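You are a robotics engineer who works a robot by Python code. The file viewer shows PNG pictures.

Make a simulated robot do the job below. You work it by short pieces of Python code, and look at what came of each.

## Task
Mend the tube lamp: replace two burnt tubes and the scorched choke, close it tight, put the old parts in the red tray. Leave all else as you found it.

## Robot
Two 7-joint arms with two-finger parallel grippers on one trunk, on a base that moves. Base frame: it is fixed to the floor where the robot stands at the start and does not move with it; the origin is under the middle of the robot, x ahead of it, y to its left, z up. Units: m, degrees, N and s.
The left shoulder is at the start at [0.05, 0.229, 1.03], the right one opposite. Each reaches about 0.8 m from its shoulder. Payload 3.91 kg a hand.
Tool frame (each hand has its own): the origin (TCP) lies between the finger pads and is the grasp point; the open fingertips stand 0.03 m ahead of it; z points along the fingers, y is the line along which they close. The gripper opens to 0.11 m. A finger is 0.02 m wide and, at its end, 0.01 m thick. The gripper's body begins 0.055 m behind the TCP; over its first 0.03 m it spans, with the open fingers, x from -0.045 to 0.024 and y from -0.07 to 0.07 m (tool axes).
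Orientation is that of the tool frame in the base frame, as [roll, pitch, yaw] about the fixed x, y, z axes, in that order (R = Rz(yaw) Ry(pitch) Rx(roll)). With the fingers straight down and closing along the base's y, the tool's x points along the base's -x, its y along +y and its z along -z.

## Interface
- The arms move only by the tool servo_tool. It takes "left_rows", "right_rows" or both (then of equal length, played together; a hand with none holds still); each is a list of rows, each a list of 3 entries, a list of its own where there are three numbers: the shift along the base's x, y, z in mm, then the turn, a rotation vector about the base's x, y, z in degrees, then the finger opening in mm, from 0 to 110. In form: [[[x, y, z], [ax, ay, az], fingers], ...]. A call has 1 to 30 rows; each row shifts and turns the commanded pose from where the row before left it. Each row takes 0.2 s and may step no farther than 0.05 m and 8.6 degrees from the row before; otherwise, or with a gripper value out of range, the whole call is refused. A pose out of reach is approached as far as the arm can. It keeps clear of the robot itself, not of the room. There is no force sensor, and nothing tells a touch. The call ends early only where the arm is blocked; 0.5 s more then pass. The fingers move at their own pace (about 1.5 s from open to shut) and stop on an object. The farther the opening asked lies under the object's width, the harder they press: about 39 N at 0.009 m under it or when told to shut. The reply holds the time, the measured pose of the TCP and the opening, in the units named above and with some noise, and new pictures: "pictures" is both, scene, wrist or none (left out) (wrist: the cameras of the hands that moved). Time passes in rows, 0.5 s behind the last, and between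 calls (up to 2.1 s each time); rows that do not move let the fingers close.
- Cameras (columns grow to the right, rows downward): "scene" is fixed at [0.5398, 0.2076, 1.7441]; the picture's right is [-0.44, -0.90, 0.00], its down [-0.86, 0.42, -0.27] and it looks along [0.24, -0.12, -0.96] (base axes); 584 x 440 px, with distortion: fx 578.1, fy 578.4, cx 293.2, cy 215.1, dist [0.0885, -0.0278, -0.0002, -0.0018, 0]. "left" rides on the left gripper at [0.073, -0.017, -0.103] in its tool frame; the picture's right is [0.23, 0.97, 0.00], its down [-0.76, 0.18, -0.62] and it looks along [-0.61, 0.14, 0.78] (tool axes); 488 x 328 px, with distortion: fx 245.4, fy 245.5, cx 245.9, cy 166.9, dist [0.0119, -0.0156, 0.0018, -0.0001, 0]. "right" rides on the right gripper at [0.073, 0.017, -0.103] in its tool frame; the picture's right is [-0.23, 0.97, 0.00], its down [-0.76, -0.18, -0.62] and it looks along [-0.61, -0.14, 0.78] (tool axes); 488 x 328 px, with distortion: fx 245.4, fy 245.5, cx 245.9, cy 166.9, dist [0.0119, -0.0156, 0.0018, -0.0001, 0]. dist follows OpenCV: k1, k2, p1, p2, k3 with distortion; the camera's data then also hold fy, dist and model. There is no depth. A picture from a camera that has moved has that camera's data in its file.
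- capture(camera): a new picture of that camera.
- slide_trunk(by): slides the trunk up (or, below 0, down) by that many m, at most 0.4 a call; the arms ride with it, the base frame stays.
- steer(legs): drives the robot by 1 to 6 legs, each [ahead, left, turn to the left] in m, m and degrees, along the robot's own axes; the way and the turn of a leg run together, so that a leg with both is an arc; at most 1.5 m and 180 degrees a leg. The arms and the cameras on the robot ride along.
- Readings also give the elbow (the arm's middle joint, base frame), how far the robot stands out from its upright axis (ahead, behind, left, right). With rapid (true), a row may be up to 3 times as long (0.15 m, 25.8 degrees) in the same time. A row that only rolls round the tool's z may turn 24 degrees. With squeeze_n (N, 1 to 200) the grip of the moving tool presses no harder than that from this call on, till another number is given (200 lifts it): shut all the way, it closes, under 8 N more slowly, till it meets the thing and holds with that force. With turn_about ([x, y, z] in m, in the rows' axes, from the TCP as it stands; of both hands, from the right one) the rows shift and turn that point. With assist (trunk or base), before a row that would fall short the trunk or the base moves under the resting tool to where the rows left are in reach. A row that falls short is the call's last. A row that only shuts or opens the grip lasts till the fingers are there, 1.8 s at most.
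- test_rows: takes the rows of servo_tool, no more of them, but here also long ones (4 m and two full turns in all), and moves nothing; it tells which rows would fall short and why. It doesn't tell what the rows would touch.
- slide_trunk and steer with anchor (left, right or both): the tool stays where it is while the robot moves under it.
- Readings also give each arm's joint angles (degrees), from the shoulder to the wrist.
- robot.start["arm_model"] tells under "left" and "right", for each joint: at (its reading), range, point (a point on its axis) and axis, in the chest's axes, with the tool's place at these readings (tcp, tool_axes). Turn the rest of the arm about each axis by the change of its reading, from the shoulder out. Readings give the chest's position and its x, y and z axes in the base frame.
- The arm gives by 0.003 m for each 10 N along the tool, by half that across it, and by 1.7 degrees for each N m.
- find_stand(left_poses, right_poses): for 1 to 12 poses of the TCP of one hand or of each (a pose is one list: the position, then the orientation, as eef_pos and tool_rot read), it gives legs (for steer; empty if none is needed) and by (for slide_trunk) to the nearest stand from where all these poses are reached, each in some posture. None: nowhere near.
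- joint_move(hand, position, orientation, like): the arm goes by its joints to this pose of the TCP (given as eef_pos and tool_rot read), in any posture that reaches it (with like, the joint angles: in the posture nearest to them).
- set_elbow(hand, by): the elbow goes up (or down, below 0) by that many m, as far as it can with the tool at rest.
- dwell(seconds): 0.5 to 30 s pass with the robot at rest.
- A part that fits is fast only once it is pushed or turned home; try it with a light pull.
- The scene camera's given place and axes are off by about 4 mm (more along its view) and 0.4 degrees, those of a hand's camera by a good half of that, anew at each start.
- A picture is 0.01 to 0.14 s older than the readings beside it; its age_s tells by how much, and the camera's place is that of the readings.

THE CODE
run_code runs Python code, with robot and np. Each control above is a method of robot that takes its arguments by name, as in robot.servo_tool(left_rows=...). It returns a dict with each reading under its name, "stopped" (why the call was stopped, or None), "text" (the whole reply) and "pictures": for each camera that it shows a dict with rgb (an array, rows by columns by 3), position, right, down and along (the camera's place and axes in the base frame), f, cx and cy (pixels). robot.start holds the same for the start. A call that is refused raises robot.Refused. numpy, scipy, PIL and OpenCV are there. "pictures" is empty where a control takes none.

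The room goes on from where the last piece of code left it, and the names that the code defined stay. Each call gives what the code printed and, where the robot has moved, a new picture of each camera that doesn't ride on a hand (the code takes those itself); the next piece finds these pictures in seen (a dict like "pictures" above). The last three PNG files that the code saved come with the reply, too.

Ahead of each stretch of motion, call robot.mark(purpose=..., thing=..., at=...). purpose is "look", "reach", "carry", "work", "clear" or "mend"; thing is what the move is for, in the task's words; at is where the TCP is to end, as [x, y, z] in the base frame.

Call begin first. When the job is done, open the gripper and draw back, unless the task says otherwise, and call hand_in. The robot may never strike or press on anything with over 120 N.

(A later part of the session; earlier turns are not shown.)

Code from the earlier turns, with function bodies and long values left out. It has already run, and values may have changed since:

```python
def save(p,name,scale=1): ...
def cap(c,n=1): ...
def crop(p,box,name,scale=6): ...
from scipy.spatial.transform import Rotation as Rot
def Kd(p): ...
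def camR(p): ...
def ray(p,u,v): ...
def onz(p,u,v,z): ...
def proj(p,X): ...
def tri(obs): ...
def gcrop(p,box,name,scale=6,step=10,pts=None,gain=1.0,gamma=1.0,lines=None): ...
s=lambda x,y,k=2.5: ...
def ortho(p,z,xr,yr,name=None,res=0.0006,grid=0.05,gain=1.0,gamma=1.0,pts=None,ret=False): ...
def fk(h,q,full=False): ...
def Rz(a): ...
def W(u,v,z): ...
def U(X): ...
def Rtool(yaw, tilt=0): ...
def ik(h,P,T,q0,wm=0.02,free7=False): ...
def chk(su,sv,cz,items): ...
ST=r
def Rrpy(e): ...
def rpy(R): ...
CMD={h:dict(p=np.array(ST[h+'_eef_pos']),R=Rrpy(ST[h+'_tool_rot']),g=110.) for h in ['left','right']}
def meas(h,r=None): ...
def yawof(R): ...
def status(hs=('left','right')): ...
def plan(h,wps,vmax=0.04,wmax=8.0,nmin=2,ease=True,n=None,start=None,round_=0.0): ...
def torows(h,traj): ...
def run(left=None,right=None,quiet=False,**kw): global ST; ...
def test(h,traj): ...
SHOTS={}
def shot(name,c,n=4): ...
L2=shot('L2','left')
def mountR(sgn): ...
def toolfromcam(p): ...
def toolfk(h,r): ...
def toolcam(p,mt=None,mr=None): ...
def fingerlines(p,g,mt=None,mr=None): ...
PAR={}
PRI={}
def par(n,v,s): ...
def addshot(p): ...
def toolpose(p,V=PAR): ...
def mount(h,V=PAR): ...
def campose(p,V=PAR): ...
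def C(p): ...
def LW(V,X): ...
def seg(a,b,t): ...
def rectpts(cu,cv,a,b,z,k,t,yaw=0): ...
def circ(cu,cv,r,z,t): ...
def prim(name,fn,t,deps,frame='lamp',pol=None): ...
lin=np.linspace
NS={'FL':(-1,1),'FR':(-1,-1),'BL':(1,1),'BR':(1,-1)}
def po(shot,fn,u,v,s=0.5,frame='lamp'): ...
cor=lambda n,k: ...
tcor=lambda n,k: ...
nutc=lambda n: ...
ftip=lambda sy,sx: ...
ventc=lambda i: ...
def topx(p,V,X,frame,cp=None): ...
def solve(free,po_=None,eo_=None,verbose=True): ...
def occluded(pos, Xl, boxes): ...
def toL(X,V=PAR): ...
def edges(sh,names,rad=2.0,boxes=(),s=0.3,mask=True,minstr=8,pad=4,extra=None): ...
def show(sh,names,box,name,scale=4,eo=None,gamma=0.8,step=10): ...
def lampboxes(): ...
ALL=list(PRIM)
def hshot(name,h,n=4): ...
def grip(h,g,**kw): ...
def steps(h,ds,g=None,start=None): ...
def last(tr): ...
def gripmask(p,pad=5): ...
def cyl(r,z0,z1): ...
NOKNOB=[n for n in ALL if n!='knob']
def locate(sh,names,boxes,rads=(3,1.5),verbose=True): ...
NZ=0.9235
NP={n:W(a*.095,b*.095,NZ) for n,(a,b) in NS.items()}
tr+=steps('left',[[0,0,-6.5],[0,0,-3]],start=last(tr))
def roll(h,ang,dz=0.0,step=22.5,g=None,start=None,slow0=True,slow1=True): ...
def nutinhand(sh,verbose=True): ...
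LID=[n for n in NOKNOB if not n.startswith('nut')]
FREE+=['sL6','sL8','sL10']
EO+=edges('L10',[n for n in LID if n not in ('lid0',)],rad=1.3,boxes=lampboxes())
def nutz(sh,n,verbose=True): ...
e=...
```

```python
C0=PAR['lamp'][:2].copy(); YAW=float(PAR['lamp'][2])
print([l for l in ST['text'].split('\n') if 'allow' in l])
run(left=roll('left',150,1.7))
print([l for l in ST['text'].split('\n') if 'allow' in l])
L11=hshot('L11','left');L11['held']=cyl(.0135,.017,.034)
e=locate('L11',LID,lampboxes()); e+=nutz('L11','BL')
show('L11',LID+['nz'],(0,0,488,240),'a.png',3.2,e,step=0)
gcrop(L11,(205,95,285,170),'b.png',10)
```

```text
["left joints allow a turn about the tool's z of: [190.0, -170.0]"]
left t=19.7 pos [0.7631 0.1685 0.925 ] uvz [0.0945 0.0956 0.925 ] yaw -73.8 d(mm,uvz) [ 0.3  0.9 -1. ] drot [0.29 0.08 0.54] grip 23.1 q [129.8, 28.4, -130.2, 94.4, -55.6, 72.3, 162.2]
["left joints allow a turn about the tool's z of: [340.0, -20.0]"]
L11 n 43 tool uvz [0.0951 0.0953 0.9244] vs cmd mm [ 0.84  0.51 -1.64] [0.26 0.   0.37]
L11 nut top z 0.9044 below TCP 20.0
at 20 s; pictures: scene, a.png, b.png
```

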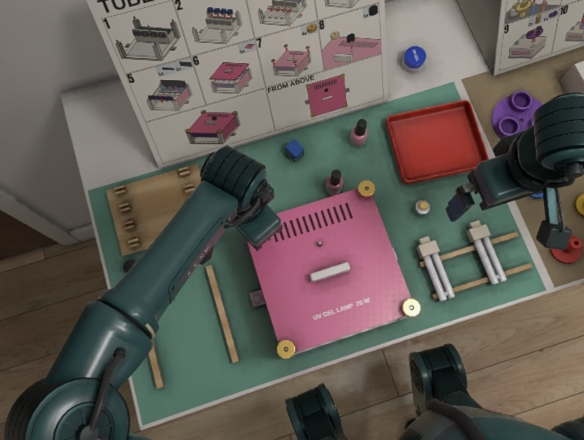

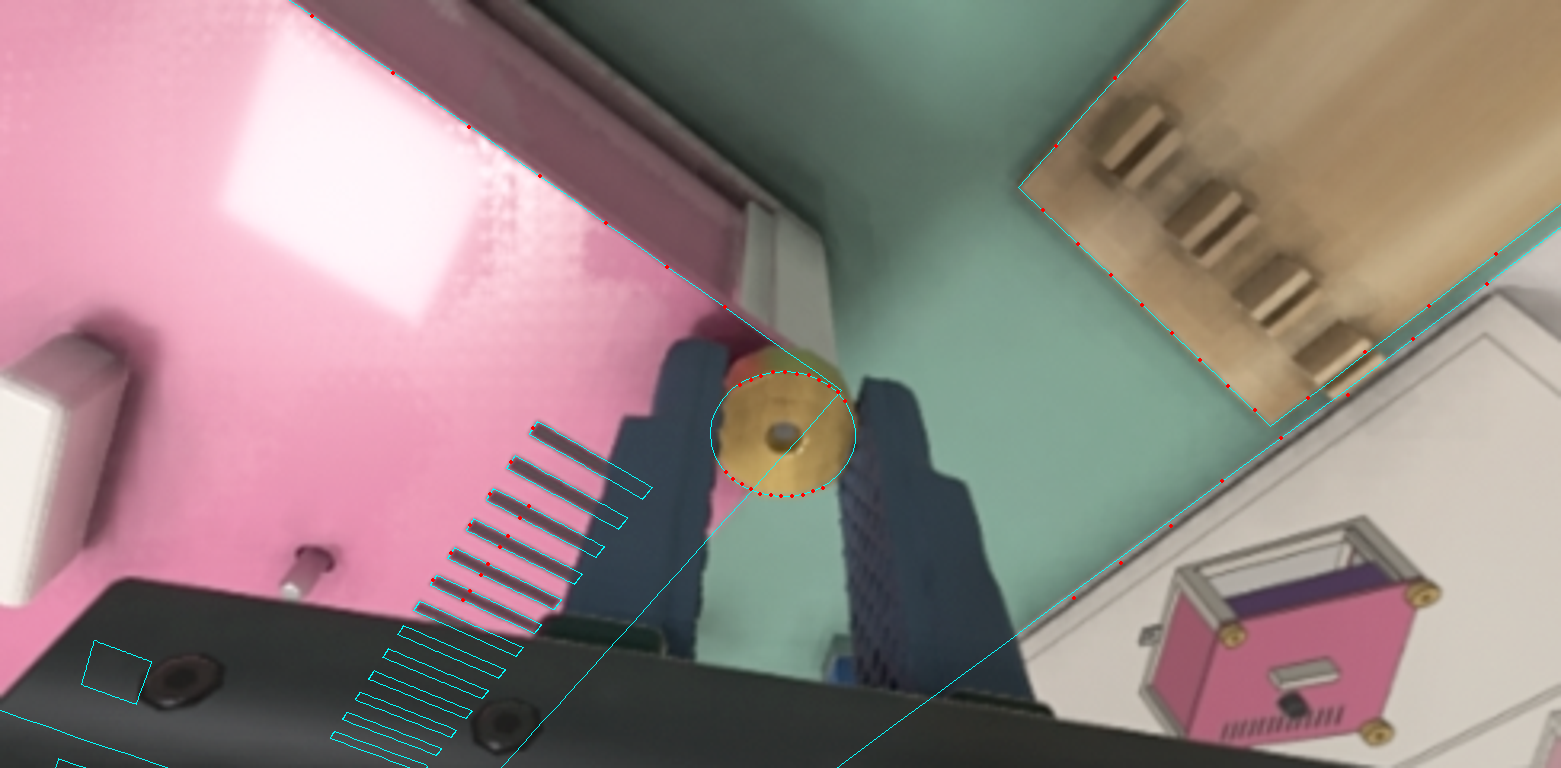

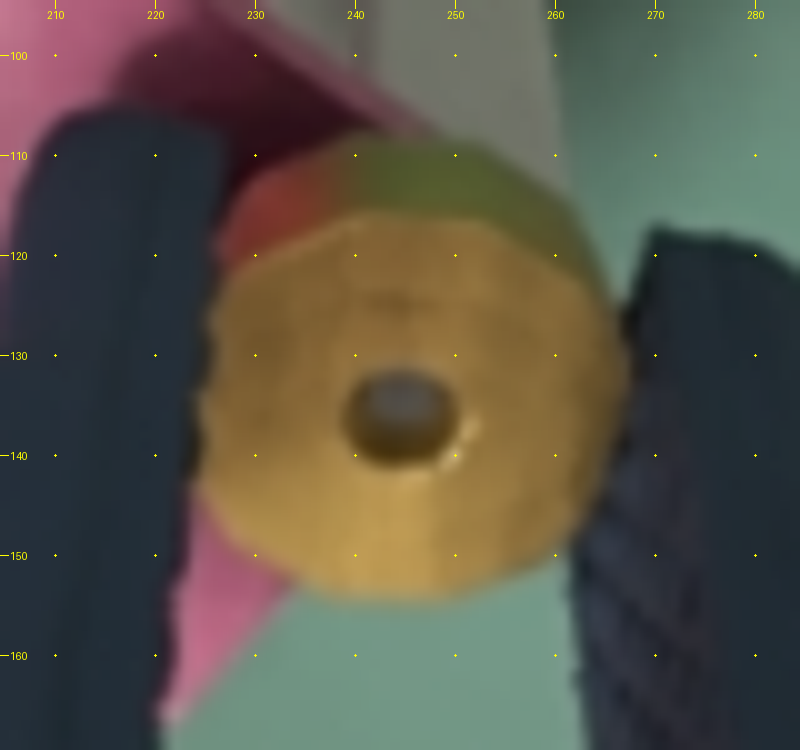

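```python
def hold(c,g): return [(c['p'].copy(),c['R'].copy(),g)]
def regrip(h,ang,z,g_open=35,g_close=12,xy=None):
    c=CMD[h]
    tr=hold(c,g_open)
    t2=roll(h,ang,(z-c['p'][2])*1000,step=23.7,start=last(tr))
    if xy is not None:
        d=np.r_[np.array(xy)[:2]-c['p'][:2],0]; t2=[(p+d*min(1,(i+1)/5),R,g) for i,(p,R,g) in enumerate(t2)]
    tr+=t2
    tr+=hold(last(tr),g_open)+hold(last(tr),g_close)
    return tr
def nutcheck(name,h,n,img=None):
    p=hshot(name,h);p['held']=cyl(.0135,.017,.034)
    e=locate(name,LID,lampboxes()); e+=nutz(name,n)
    if img: gcrop(p,(205,95,285,170),img,8)
    return p
PRI['nz'][1][:]=.02
run(left=regrip('left',-330,NZ+0.0008))
run(left=roll('left',330,2.8,step=23.7))
p=nutcheck('L12','left','BL','a.png')
```

```text
left t=24.0 pos [0.764  0.169  0.9251] uvz [0.0953 0.0963 0.9251] yaw -44.6 d(mm,uvz) [1.1 1.5 0.8] drot [-0.07 -0.07 -0.26] grip 24.9 q [106.0, 37.4, -96.0, 94.7, -77.1, 92.7, -159.5]
left t=27.4 pos [0.7629 0.1683 0.9251] uvz [0.0943 0.0954 0.9251] yaw -74.3 d(mm,uvz) [ 0.1  0.6 -2. ] drot [ 0.32 -0.02  0.04] grip 24.9 q [129.6, 28.8, -129.6, 94.4, -56.0, 72.9, 162.0]
L12 n 40 tool uvz [0.0947 0.096  0.9254] vs cmd mm [ 0.43  1.22 -1.75] [ 0.31 -0.08 -0.07]
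L12 nut top z 0.9053 below TCP 20.0
at 27 s; pictures: scene, a.png
```

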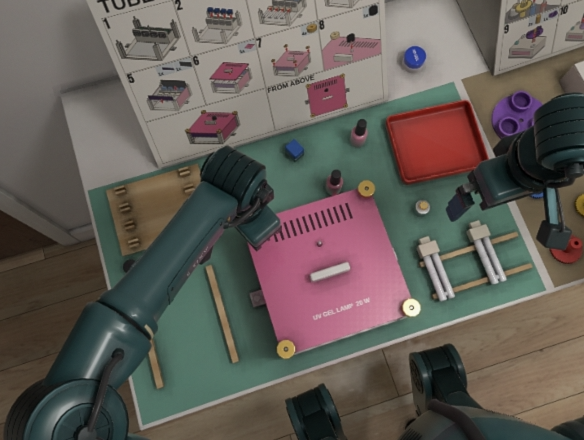

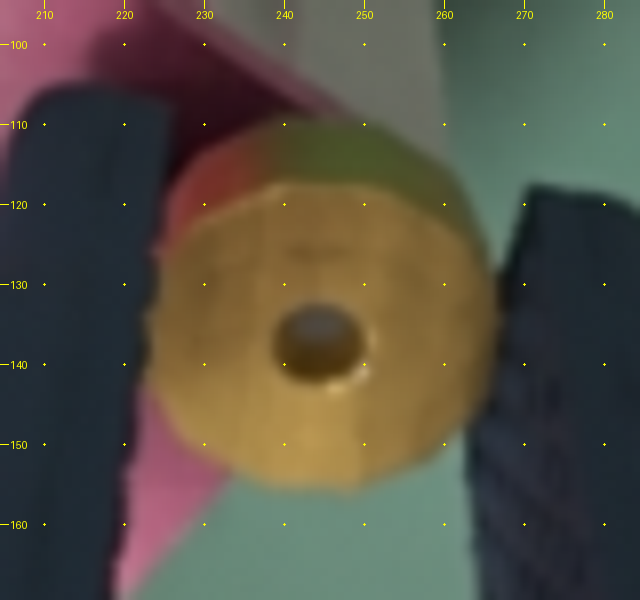

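```python
rise=0.0017;k=2
for i in range(2):
    k+=1
    run(left=regrip('left',-330,NZ+rise),quiet=True)
    run(left=roll('left',330,2.9,step=23.7))
    p=nutcheck('Lu%d'%k,'left','BL','a.png')
    lag=p['cmd']['p'][2]-toolpose(p)[0][2]; nr=PAR['nz'][0]-PAR['nut'][3]
    print('stroke',k,'lag',lag,'rise',nr)
    if lag<0.0009 or nr-rise>0.0017: print('FREE?');break
    rise+=0.00092
```

```text
left t=35.8 pos [0.7634 0.1702 0.9263] uvz [0.0946 0.0974 0.9263] yaw -74.4 d(mm,uvz) [ 0.3  2.6 -1.8] drot [ 0.32 -0.02 -0.06] grip 24.3 q [129.6, 28.8, -129.4, 94.3, -55.9, 73.2, 161.8]
Lu3 n 42 tool uvz [0.0949 0.0955 0.9264] vs cmd mm [ 0.68  0.76 -1.66] [ 0.28 -0.03 -0.23]
Lu3 nut top z 0.9062 below TCP 20.3
stroke 3 lag 0.0016618607393702467 rise 0.002575889227209305
left t=43.6 pos [0.7634 0.17   0.9269] uvz [0.0946 0.0972 0.9269] yaw -74.3 d(mm,uvz) [ 0.4  2.4 -2.1] drot [0.19 0.05 0.04] grip 23.0 q [129.4, 29.1, -128.5, 94.2, -56.3, 73.9, 162.1]
Lu4 n 43 tool uvz [0.095  0.0956 0.9276] vs cmd mm [ 0.72  0.79 -1.38] [ 0.18  0.18 -0.07]
Lu4 nut top z 0.9068 below TCP 20.9
stroke 4 lag 0.001383133224373445 rise 0.003177028091274625
at 44 s; pictures: scene, a.png
```

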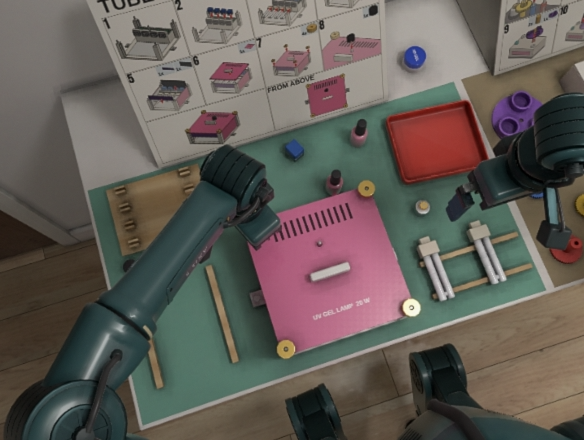

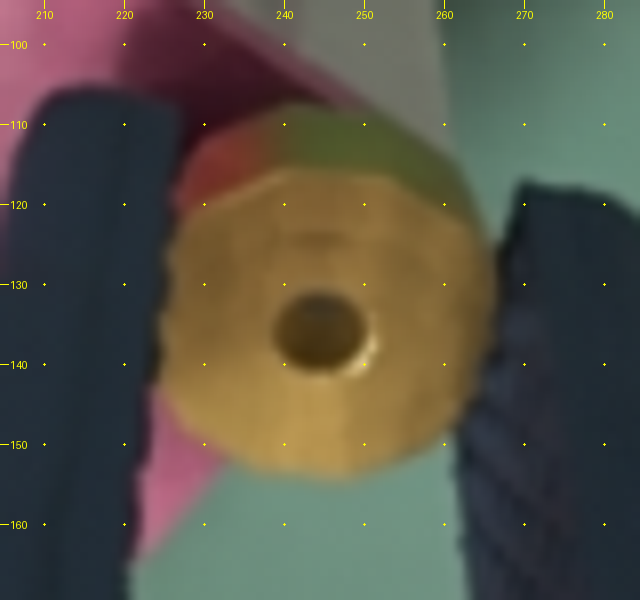

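```python
for i in range(3):
    k+=1
    run(left=regrip('left',-330,NZ+rise),quiet=True)
    run(left=roll('left',330,3.2,step=23.7))
    p=nutcheck('Lu%d'%k,'left','BL','a.png')
    lag=p['cmd']['p'][2]-toolpose(p)[0][2]; nr=PAR['nz'][0]-PAR['nut'][3]
    print('stroke',k,'lag',lag,'rise',nr,'exp',rise+0.00092)
    if lag<0.0009 or nr-rise>0.0019: print('FREE?');break
    rise+=0.00092
```

```text
left t=51.4 pos [0.7632 0.169  0.9303] uvz [0.0945 0.0962 0.9303] yaw -74.0 d(mm,uvz) [0.3 1.4 0.1] drot [-0.05  0.19  0.34] grip 24.5 q [129.4, 29.3, -128.5, 94.0, -56.0, 74.0, 162.0]
Lu5 n 43 tool uvz [0.0946 0.096  0.9304] vs cmd mm [0.38 1.26 0.2 ] [-0.06  0.18  0.28]
Lu5 nut top z 0.9092 below TCP 21.2
stroke 5 lag -0.00020262201707710314 rise 0.005639901967882888 exp 0.0044599999999999996
FREE?
at 51 s; pictures: scene, a.png
```

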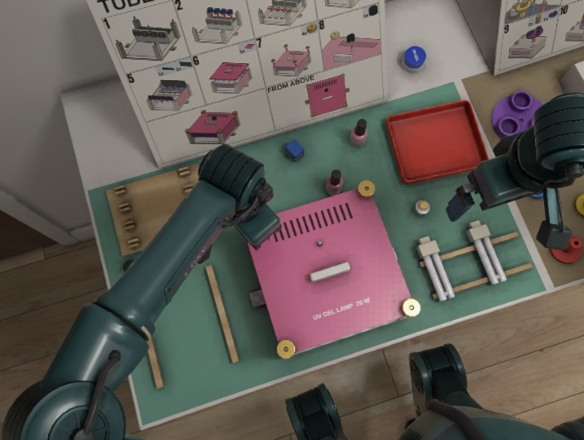

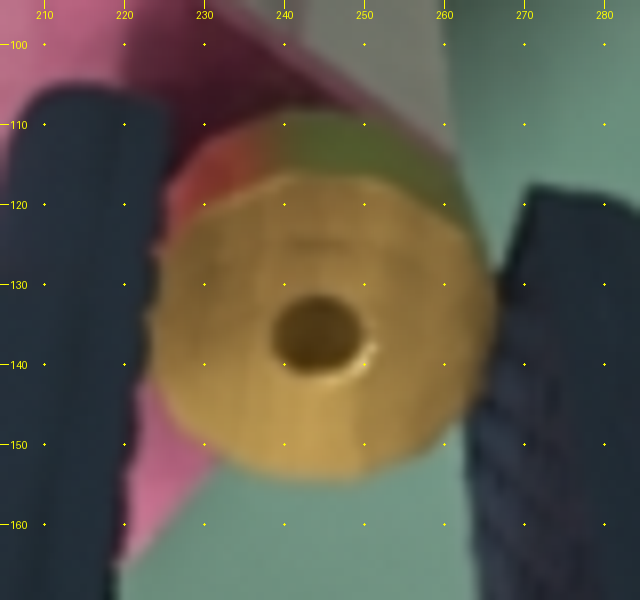

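```python
robot.mark(purpose='carry',thing='back-left nut',at=W(0.111,0.245,0.834).tolist())
run(left=steps('left',[[0,0,z] for z in (3,6,9,9,5)]))
p=hshot('L13','left');p['held']=cyl(.0135,.017,.036)
e=locate('L13',LID,lampboxes())
gcrop(p,(190,60,300,170),'a.png',8,gamma=.8)
gcrop(L2,(65,120,120,165),'b.png',14,gamma=.8)
```

```text
left t=52.6 pos [0.7628 0.167  0.9636] uvz [0.0944 0.0941 0.9636] yaw -74.3 d(mm,uvz) [ 0.2 -0.7  1.4] drot [0.17 0.15 0.04] grip 24.5 q [131.9, 29.0, -126.7, 91.9, -53.8, 78.3, 160.9]
L13 n 59 tool uvz [0.0939 0.0943 0.9637] vs cmd mm [-0.36 -0.51  1.49] [0.1  0.11 0.02]
at 53 s; pictures: scene, a.png, b.png
```

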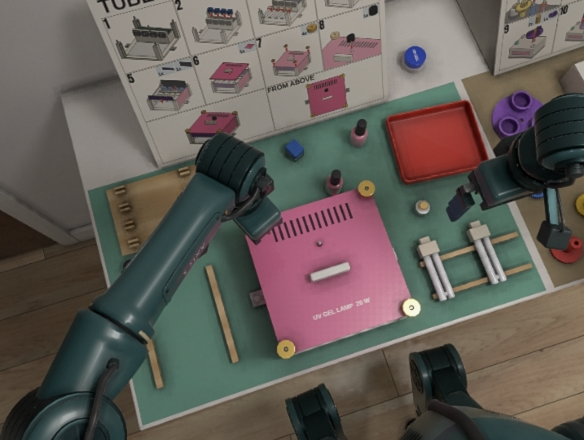

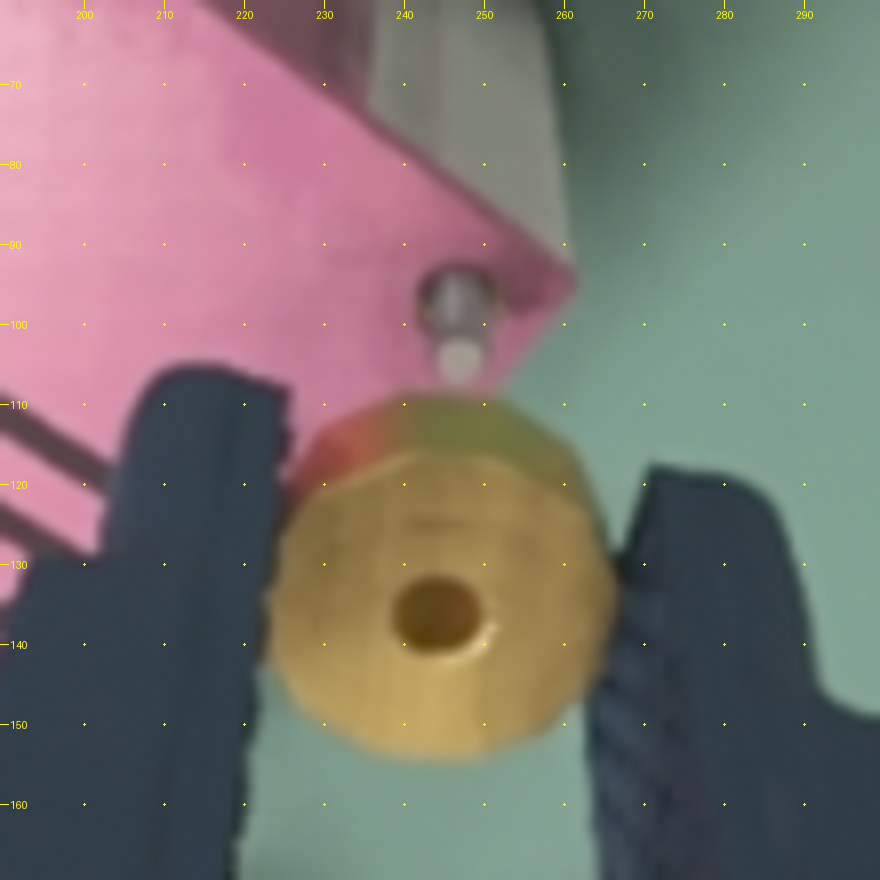

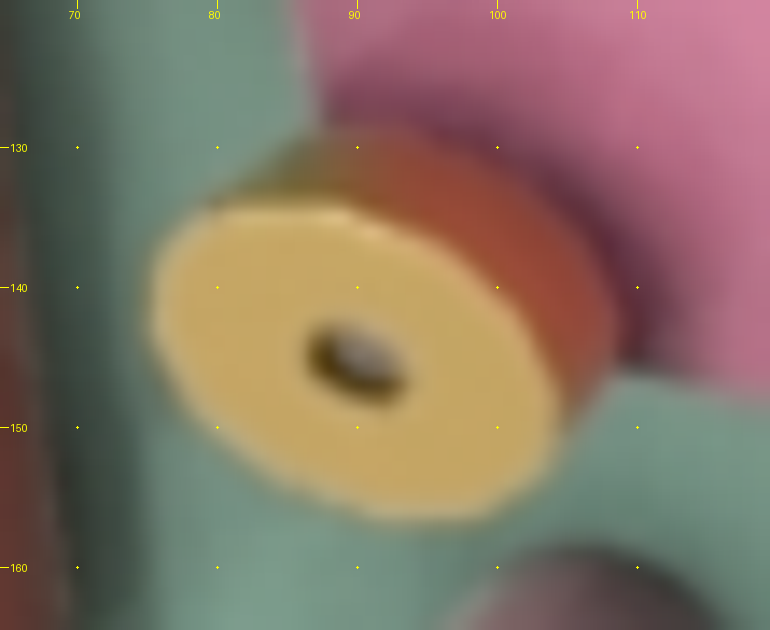

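```python
NP={n:W(a*.095,b*.095,NZ) for n,(a,b) in NS.items()}
PARK={'BL':W(0.111,0.245,0.8340),'FL':W(0.111,0.195,0.8340),'BR':W(0.057,-0.305,0.8340),'FR':W(0.057,-0.255,0.8340)}
yl=yawof(CMD['left']['R']); dl=((YAW+180-yl)+180)%360-180; print(yl,dl)
trl=plan('left',[(W(0.105,0.19,0.955),dl*0.6,None),(W(0.111,0.245,0.89),dl*0.4,None),(W(0.111,0.245,0.845),None,None)],vmax=0.028,wmax=20,round_=0.7)
trl+=steps('left',[[0,0,-6],[0,0,-3.5],[0,0,-1.5]],start=last(trl))
yr=yawof(CMD['right']['R']); dr=YAW-yr-272
Rt=Rtool(YAW-272)
trr=plan('right',[(W(0.095,-0.095,0.975),dr*0.9,40),(W(0.095,-0.095,0.948),dr*0.1,40)],wmax=22,vmax=0.025,round_=0.7)
# level the tool on the way
corr=Rot.from_matrix(Rt@trr[-1][1].T).as_rotvec(); print(np.degrees(corr),len(trl),len(trr))
trr=[(p,Rot.from_rotvec(corr*(i+1)/len(trr)).as_matrix()@R,g) for i,(p,R,g) in enumerate(trr)]
test('left',trl);test('right',trr)
try:
    run(left=trl,right=trr)
    print([l for l in ST['text'].split('\n') if 'allow' in l])
    p=hshot('L14','left');p['held']=cyl(.0135,.017,.036)
    e=locate('L14',LID,lampboxes())
    show('L14',LID,(0,0,488,240),'a.png',3.2,e,step=0)
    p=hshot('R3','right');e=locate('R3',LID+['nutBR','nutFR','nutFL'],lampboxes())
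    show('R3',NOKNOB,(0,0,488,240),'b.png',3.2,e,step=0)
except robot.Refused as ex: print(ex)
```

```text
-74.33920691260593 -113.99297965554831
[-0.0804  0.1163 -0.0001] 13 14
every row is in reach
every row is in reach
row 1 steps farther than a row can; nothing moved
at 53 s; pictures: scene
```

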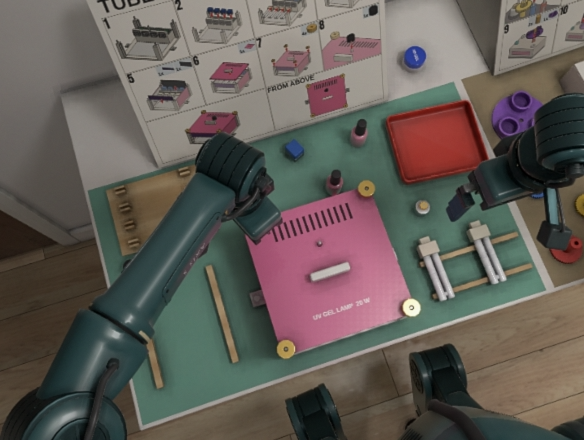

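```python
trl=plan('left',[(W(0.105,0.19,0.955),dl*0.6,None),(W(0.111,0.245,0.89),dl*0.4,None),(W(0.111,0.245,0.848),None,None)],vmax=0.028,wmax=20,round_=0.7,n=14)
run(left=trl,right=trr,rapid=True)
print([l for l in ST['text'].split('\n') if 'allow' in l])
p=hshot('L14','left');p['held']=cyl(.0135,.017,.036)
e=locate('L14',LID,lampboxes())
show('L14',LID,(0,0,488,240),'a.png',3.2,e,step=0)
p=hshot('R3','right');e=locate('R3',LID+['nutBR','nutFR','nutFL'],lampboxes())
show('R3',NOKNOB,(0,0,488,240),'b.png',3.2,e,step=0)
```

```text
left t=56.4 pos [0.7997 0.3142 0.8504] uvz [0.1096 0.2451 0.8504] yaw 171.6 d(mm,uvz) [-1.4  0.1  2.4] drot [-0.24 -0.27 -0.07] grip 24.5 q [113.4, 52.0, -120.8, 92.0, -75.9, 77.6, 34.5]
right t=56.4 pos [ 0.7342 -0.0188  0.9476] uvz [ 0.0931 -0.0939  0.9476] yaw 79.6 d(mm,uvz) [-1.9  1.1 -0.4] drot [-0.24  0.35 -0.07] grip 40.5 q [131.3, 6.6, -129.1, 82.4, -41.6, 71.5, 144.7]
["left joints allow a turn about the tool's z of: [200.0, -140.0]", "right joints allow a turn about the tool's z of: [40.0, -330.0]"]
L14 n 24 tool uvz [0.1097 0.2454 0.8494] vs cmd mm [-1.25  0.44  1.41] [-0.28 -0.28  0.  ]
R3 n 59 tool uvz [ 0.0928 -0.0943  0.9472] vs cmd mm [-2.21  0.67 -0.76] [-0.17  0.37 -0.08]
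at 56 s; pictures: scene, a.png, b.png
```

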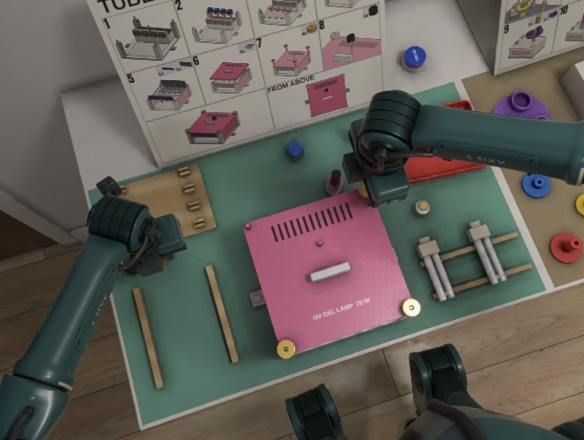

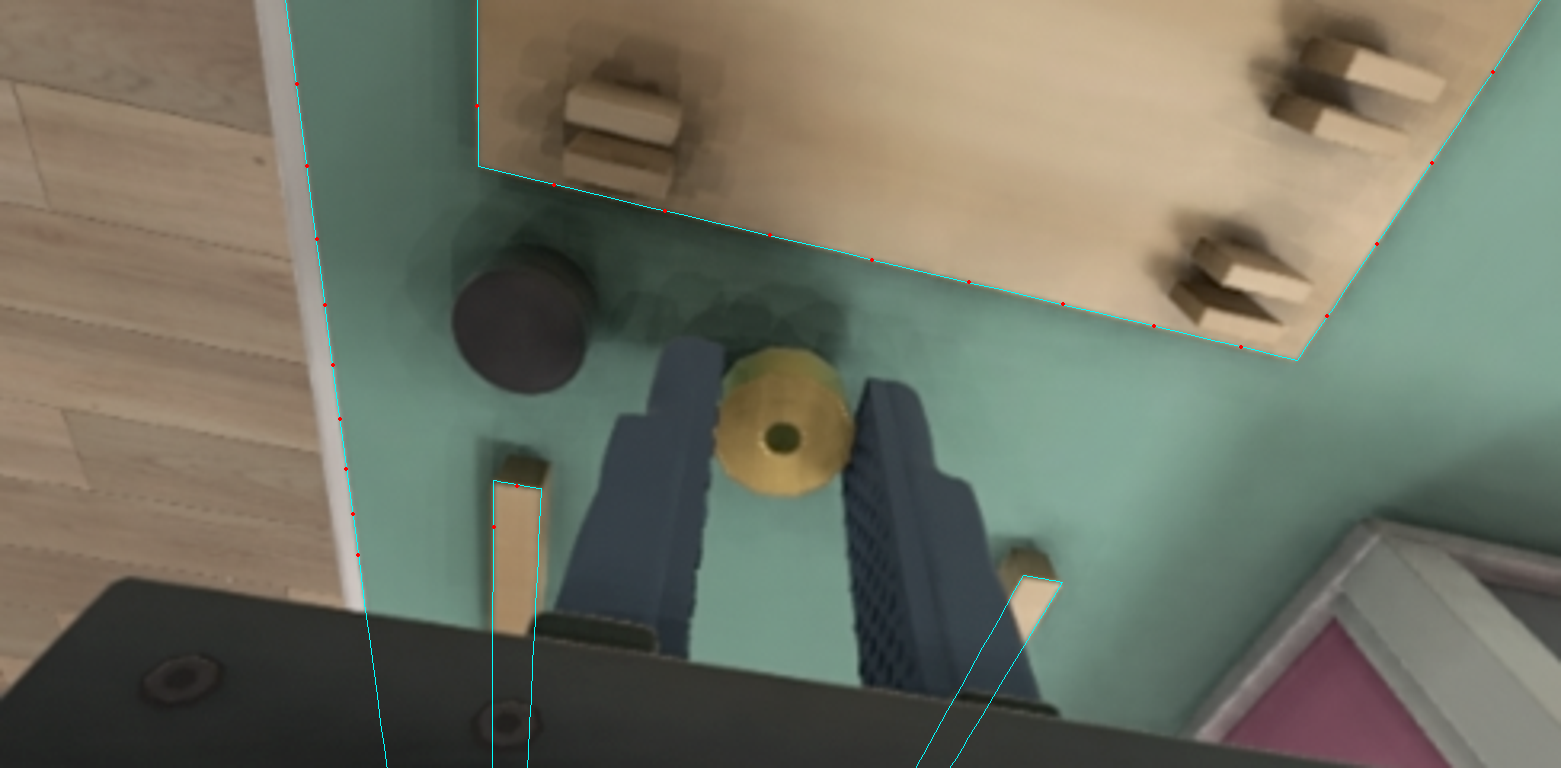

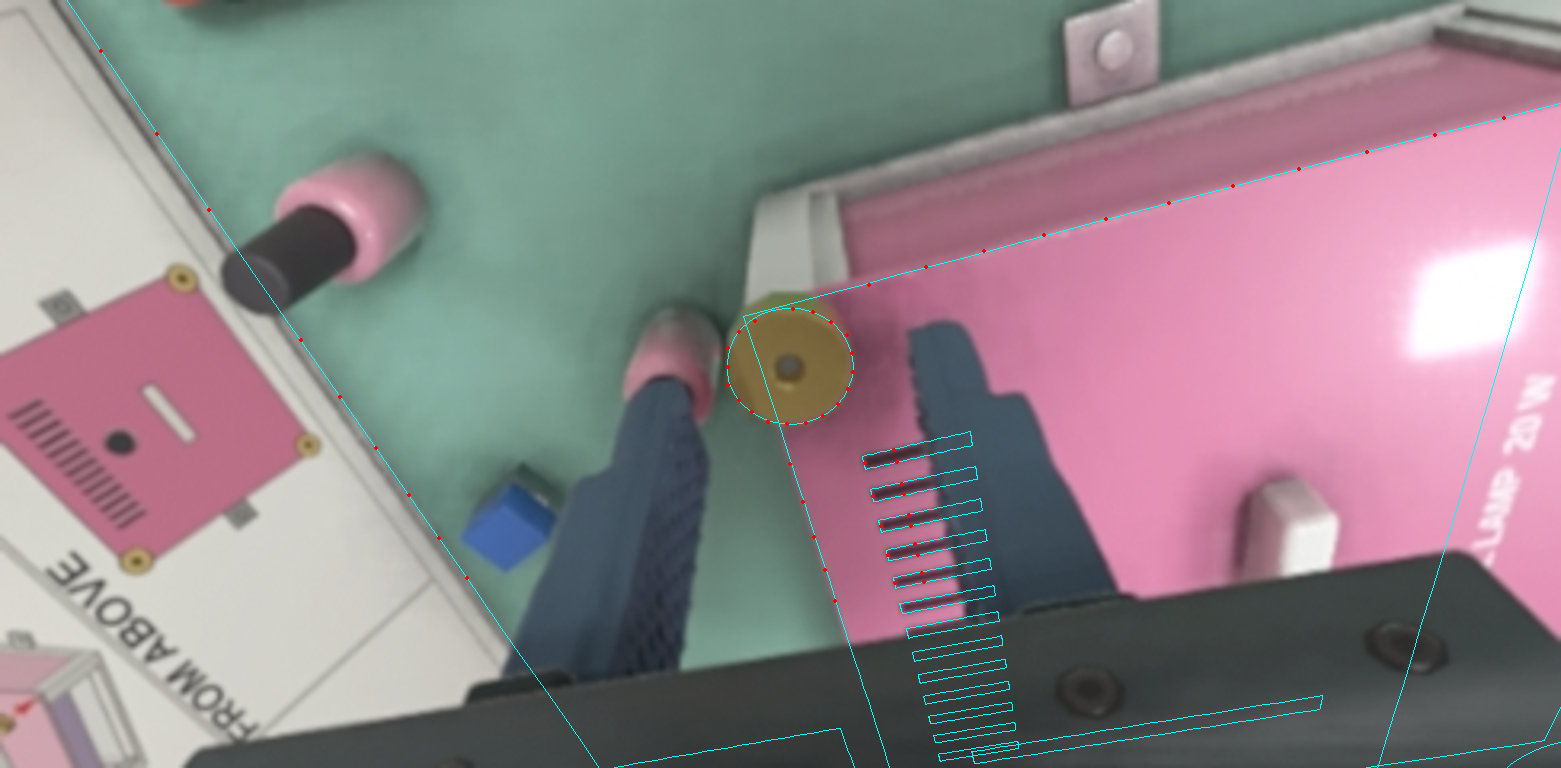

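```python
def rebase(h,duvz): CMD[h]['p']=CMD[h]['p']+Rz(YAW)@np.array(duvz)/1000
def uvz(ds): return [Rz(YAW)@np.array(d,float) for d in ds]
rebase('right',[-1.8,0.5,-0.6]); rebase('left',[0,0,1.2])
trl=steps('left',uvz([[0.8,0,-7],[0.4,0,-5],[0,0,-2.5],[0,0,-1.2]]))
trr=plan('right',[(NP['BR'],None,38)],n=4)
run(left=trl,right=trr)
p=hshot('L15','left');p['held']=cyl(.0135,.017,.036)
e=locate('L15',LID,lampboxes())
gcrop(p,(190,80,300,170),'a.png',8,gamma=.8)
p=hshot('R4','right');e=locate('R4',LID+['nutBR','nutFR','nutFL'],lampboxes())
show('R4',NOKNOB,(0,0,488,240),'b.png',3.2,e,step=0)
```

```text
left t=57.8 pos [0.8008 0.3142 0.8349] uvz [0.1107 0.2453 0.8349] yaw 171.6 d(mm,uvz) [-1.5  0.3  1.4] drot [-0.14 -0.28 -0.07] grip 24.5 q [113.4, 51.1, -123.4, 91.8, -75.6, 75.0, 34.4]
right t=57.8 pos [ 0.7357 -0.0204  0.9246] uvz [ 0.0948 -0.0952  0.9246] yaw 79.7 d(mm,uvz) [-0.2 -0.2  1.1] drot [-0.3   0.05  0.03] grip 38.1 q [129.7, 6.2, -130.3, 83.6, -43.2, 68.5, 145.4]
L15 n 23 tool uvz [0.1106 0.2452 0.8352] vs cmd mm [-1.61  0.18  1.69] [-0.17 -0.32  0.02]
R4 n 43 tool uvz [ 0.0948 -0.0948  0.9242] vs cmd mm [-0.25  0.17  0.7 ] [-0.28 -0.08 -0.04]
at 58 s; pictures: scene, a.png, b.png
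```

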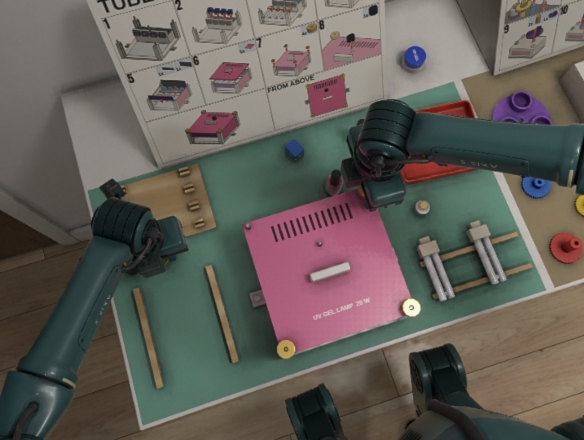

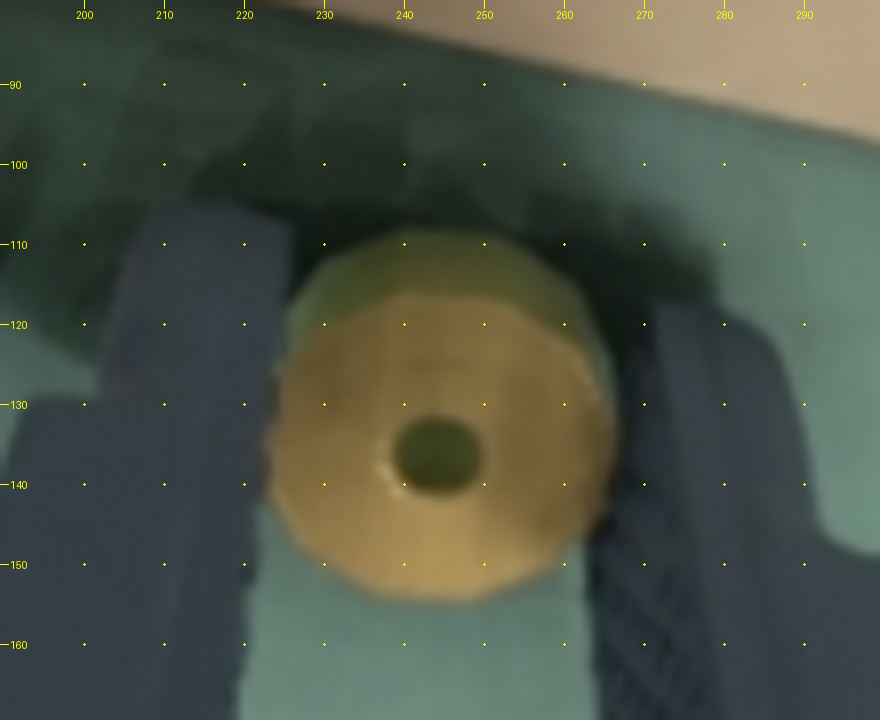

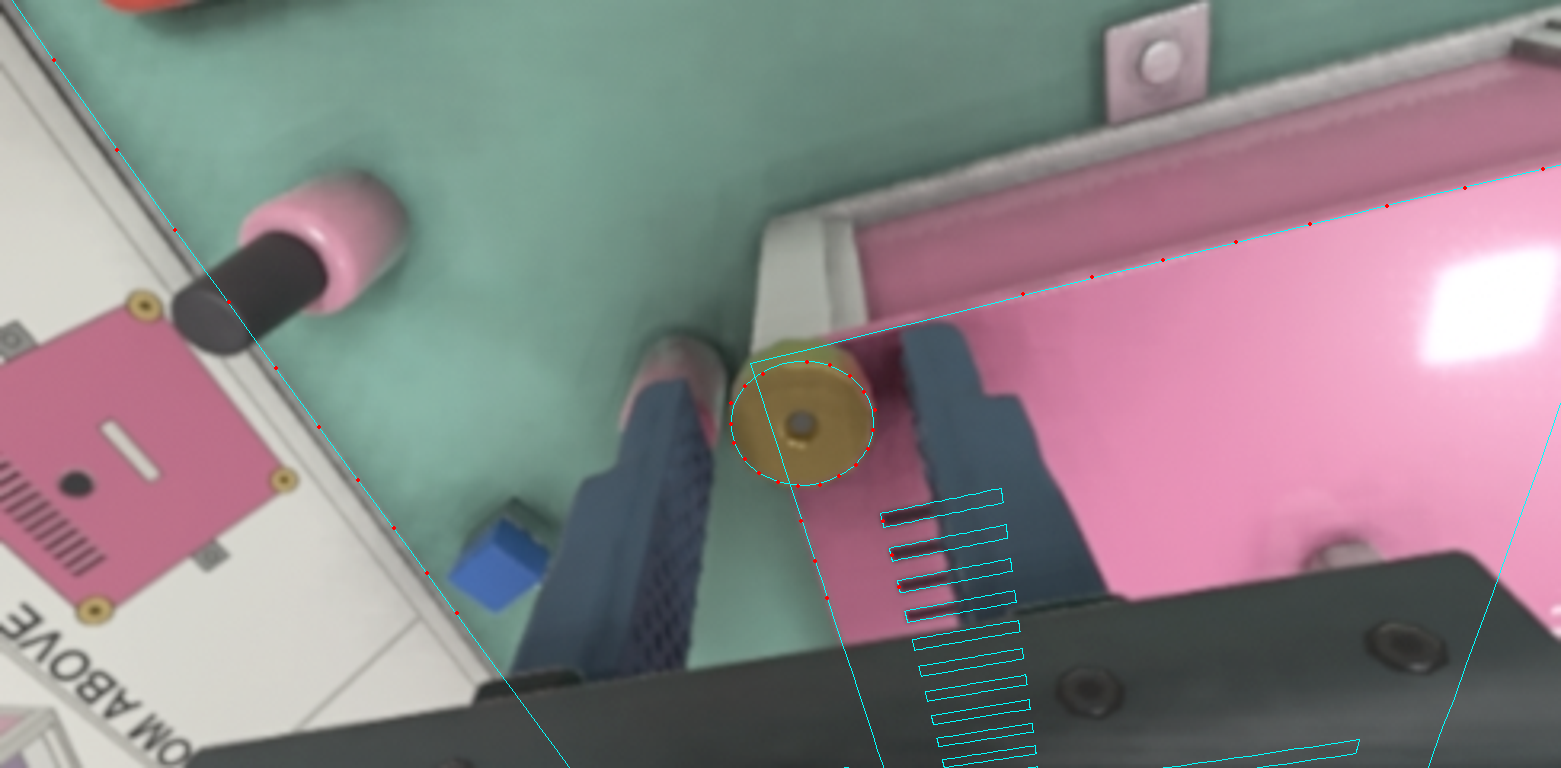

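```python
robot.mark(purpose='clear',thing='back-left nut',at=W(0.111,0.245,0.88).tolist())
run(left=steps('left',[[0,0,0]],g=38),quiet=True)
p=hshot('L16','left');e=locate('L16',LID,lampboxes()); gcrop(p,(190,80,300,170),'b.png',8,gamma=.8)
PARKED={'BL':dict(CMD['left'])}
rebase('left',[-0.5,0,0])
robot.mark(purpose='reach',thing='front-left nut',at=NP['FL'].tolist())
tr=plan('left',[(W(0.111,0.245,0.885),None,38),(W(0.03,0.19,0.95),-110,38),(W(-.095,.095,0.962),-120,38),(W(-.095,.095,0.94),-12,38)],vmax=0.033,wmax=21,round_=0.7)
tr+=plan('left',[(NP['FL'],None,38)],start=last(tr),n=3)
test('left',tr)
run(left=tr,rapid=True)
print([l for l in ST['text'].split('\n') if 'allow' in l])
p=hshot('L17','left');e=locate('L17',LID+['nutFL','nutFR'],lampboxes())
show('L17',NOKNOB,(0,0,488,240),'a.png',3.2,e,step=0)
```

```text
L16 n 21 tool uvz [0.1105 0.2452 0.833 ] vs cmd mm [-1.72  0.19 -0.54] [-0.18 -0.25  0.03]
every row is in reach
left t=62.5 pos [0.5758 0.1952 0.9228] uvz [-0.0947  0.0949  0.9228] yaw -70.3 d(mm,uvz) [ 0.3 -0.1 -0.7] drot [0.19 0.07 0.03] grip 38.5 q [113.8, 50.8, -93.6, 136.2, -68.8, 89.7, -157.3]
["left joints allow a turn about the tool's z of: [10.0, -350.0]"]
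L17 n 65 tool uvz [-0.0958  0.0938  0.9238] vs cmd mm [-0.76 -1.17  0.31] [0.12 0.09 0.05]
at 62 s; pictures: scene, b.png, a.png
```

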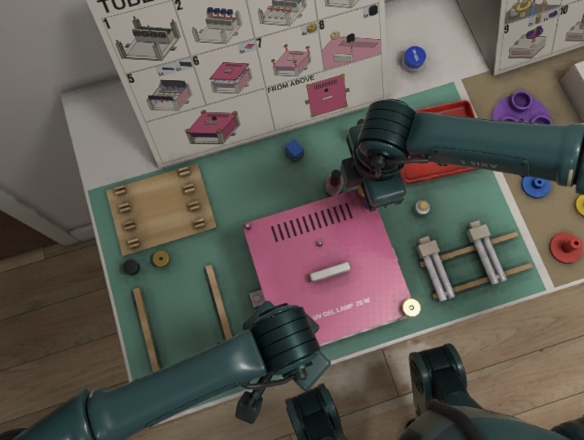

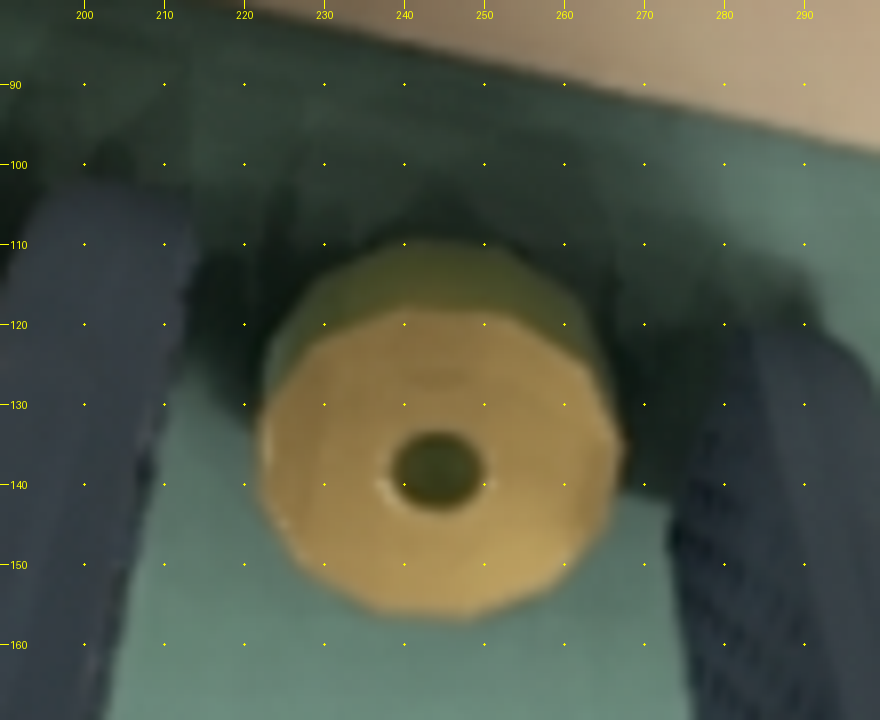

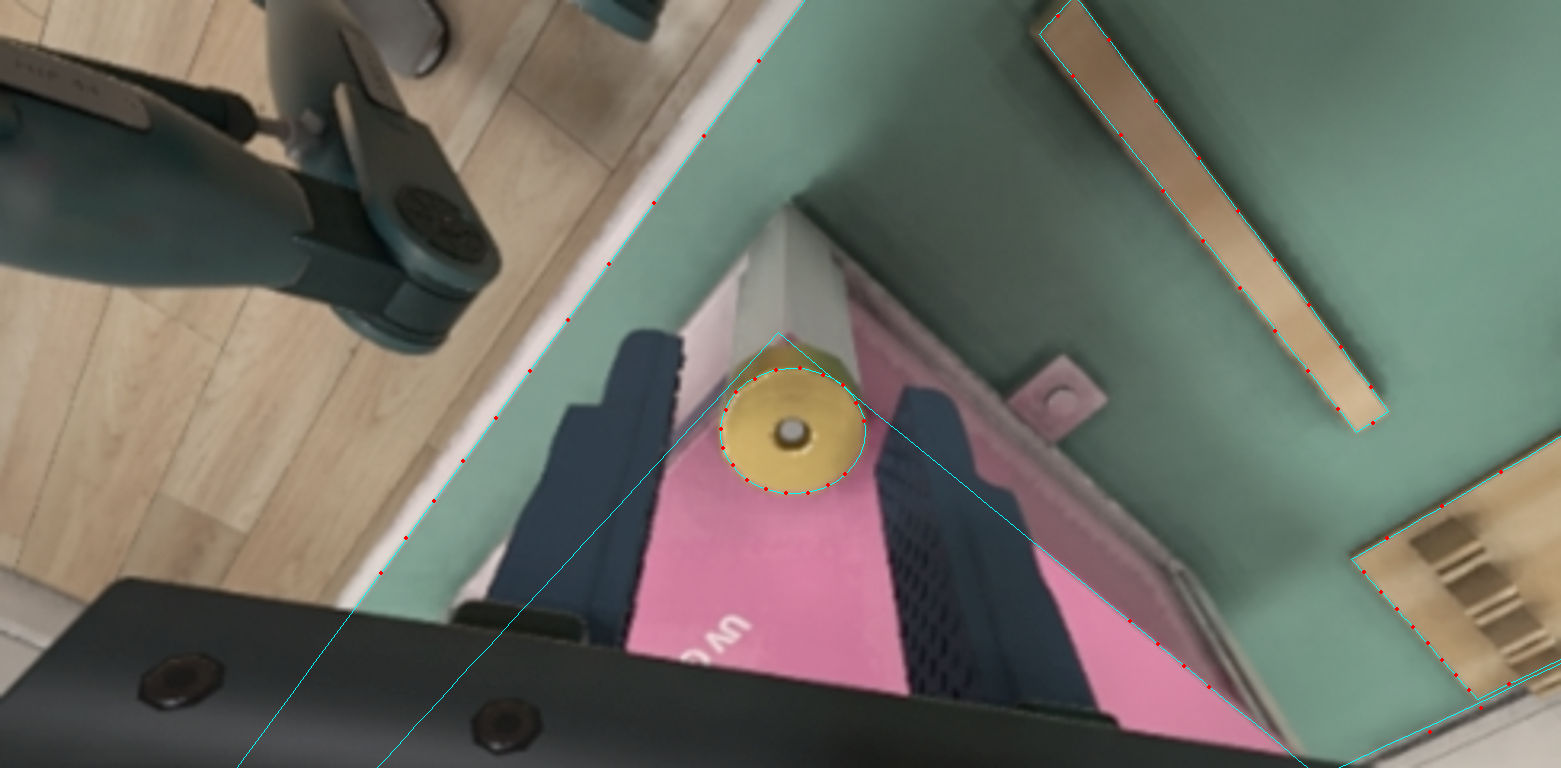

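```python
PAR['lid'][:4]=[0,0,.103,.103]; PRI['lid'][0][:4]=[0,0,.103,.103]; PRI['lid'][1][:4]=[.0003,.0003,.0003,.0003]
def lidedges(sh):
    c=toL(campose(SHOTS[sh])[0]); ok=[c[0]>-.103,c[1]<.103,c[0]<.103,c[1]>-.103]
    return [n for n in LID if not (n.startswith('lid') and not ok[int(n[3])])]
def nutcheck(name,h,n,img=None):
    p=hshot(name,h);p['held']=cyl(.0135,.017,.036)
    e=locate(name,lidedges(name),lampboxes()); e+=nutz(name,n)
    if img: gcrop(p,(205,95,290,170),img,7)
    return p,p['cmd']['p'][2]-toolpose(p)[0][2],PAR['nz'][0]-PAR['nut'][3]
def rollN(h,ang,dz,n=15,start=None,dxy=(0,0)):
    c=start or CMD[h]; w=np.ones(n); w[0]=w[-1]=.5; f=np.cumsum(w)/w.sum(); ax=-c['R'][:,2]
    return [(c['p']+np.r_[Rz(YAW)[:2,:2]@np.array(dxy),dz]*x/1000,Rot.from_rotvec(ax*ang*x,degrees=True).as_matrix()@c['R'],c['g']) for x in f]
robot.mark(purpose='work',thing='front-left and back-right nuts',at=NP['FL'].tolist())
run(left=hold(CMD['left'],12),right=hold(CMD['right'],12))
rebase('left',[-0.5,-0.6,0])
run(left=rollN('left',330,0.9,dxy=(0.5,0.6)),right=rollN('right',315,0.9))
print([l for l in ST['text'].split('\n') if 'allow' in l])
PAR['nz'][0]=.9044
print(nutcheck('L18','left','FL','a.png')[1:],nutcheck('R5','right','BR','b.png')[1:])
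```

```text
left t=63.2 pos [0.5758 0.1954 0.9226] uvz [-0.0947  0.0951  0.9226] yaw -70.3 d(mm,uvz) [ 0.3  0.1 -0.9] drot [ 0.16 -0.15  0.03] grip 23.8 q [113.8, 50.8, -93.6, 136.2, -69.0, 89.8, -157.5]
right t=63.2 pos [ 0.7361 -0.0203  0.9245] uvz [ 0.0952 -0.0951  0.9245] yaw 79.6 d(mm,uvz) [ 0.2 -0.1  1. ] drot [-0.41 -0.03 -0.07] grip 24.6 q [129.7, 6.2, -130.3, 83.6, -43.2, 68.5, 145.4]
left t=66.7 pos [0.5764 0.1956 0.9246] uvz [-0.0941  0.0954  0.9246] yaw -100.5 d(mm,uvz) [0.9 0.4 0.2] drot [ 0.04 -0.31 -0.17] grip 23.2 q [145.5, 42.6, -127.8, 136.4, -58.6, 67.9, 161.8]
right t=66.7 pos [ 0.735  -0.0186  0.925 ] uvz [ 0.0938 -0.0935  0.925 ] yaw 34.8 d(mm,uvz) [-1.2  1.5  0.6] drot [0.11 0.2  0.13] grip 24.6 q [104.0, 16.6, -93.4, 83.6, -76.5, 92.2, -156.0]
["left joints allow a turn about the tool's z of: [350.0, -20.0]", "right joints allow a turn about the tool's z of: [350.0, -10.0]"]
L18 n 36 tool uvz [-0.095   0.0947  0.924 ] vs cmd mm [-0.04 -0.34 -0.4 ] [ 0.07 -0.14 -0.18]
L18 nut top z 0.9034 below TCP 20.6
R5 n 54 tool uvz [ 0.0954 -0.0951  0.9249] vs cmd mm [ 0.42 -0.08  0.51] [0.06 0.14 0.13]
R5 nut top z 0.9047 below TCP 20.2
(np.float64(0.0003964706764228998), np.float64(-0.00023584615012706145)) (np.float64(-0.0005149636651989864), np.float64(0.0010976021305340034))
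at 67 s; pictures: scene, a.png, b.png
```

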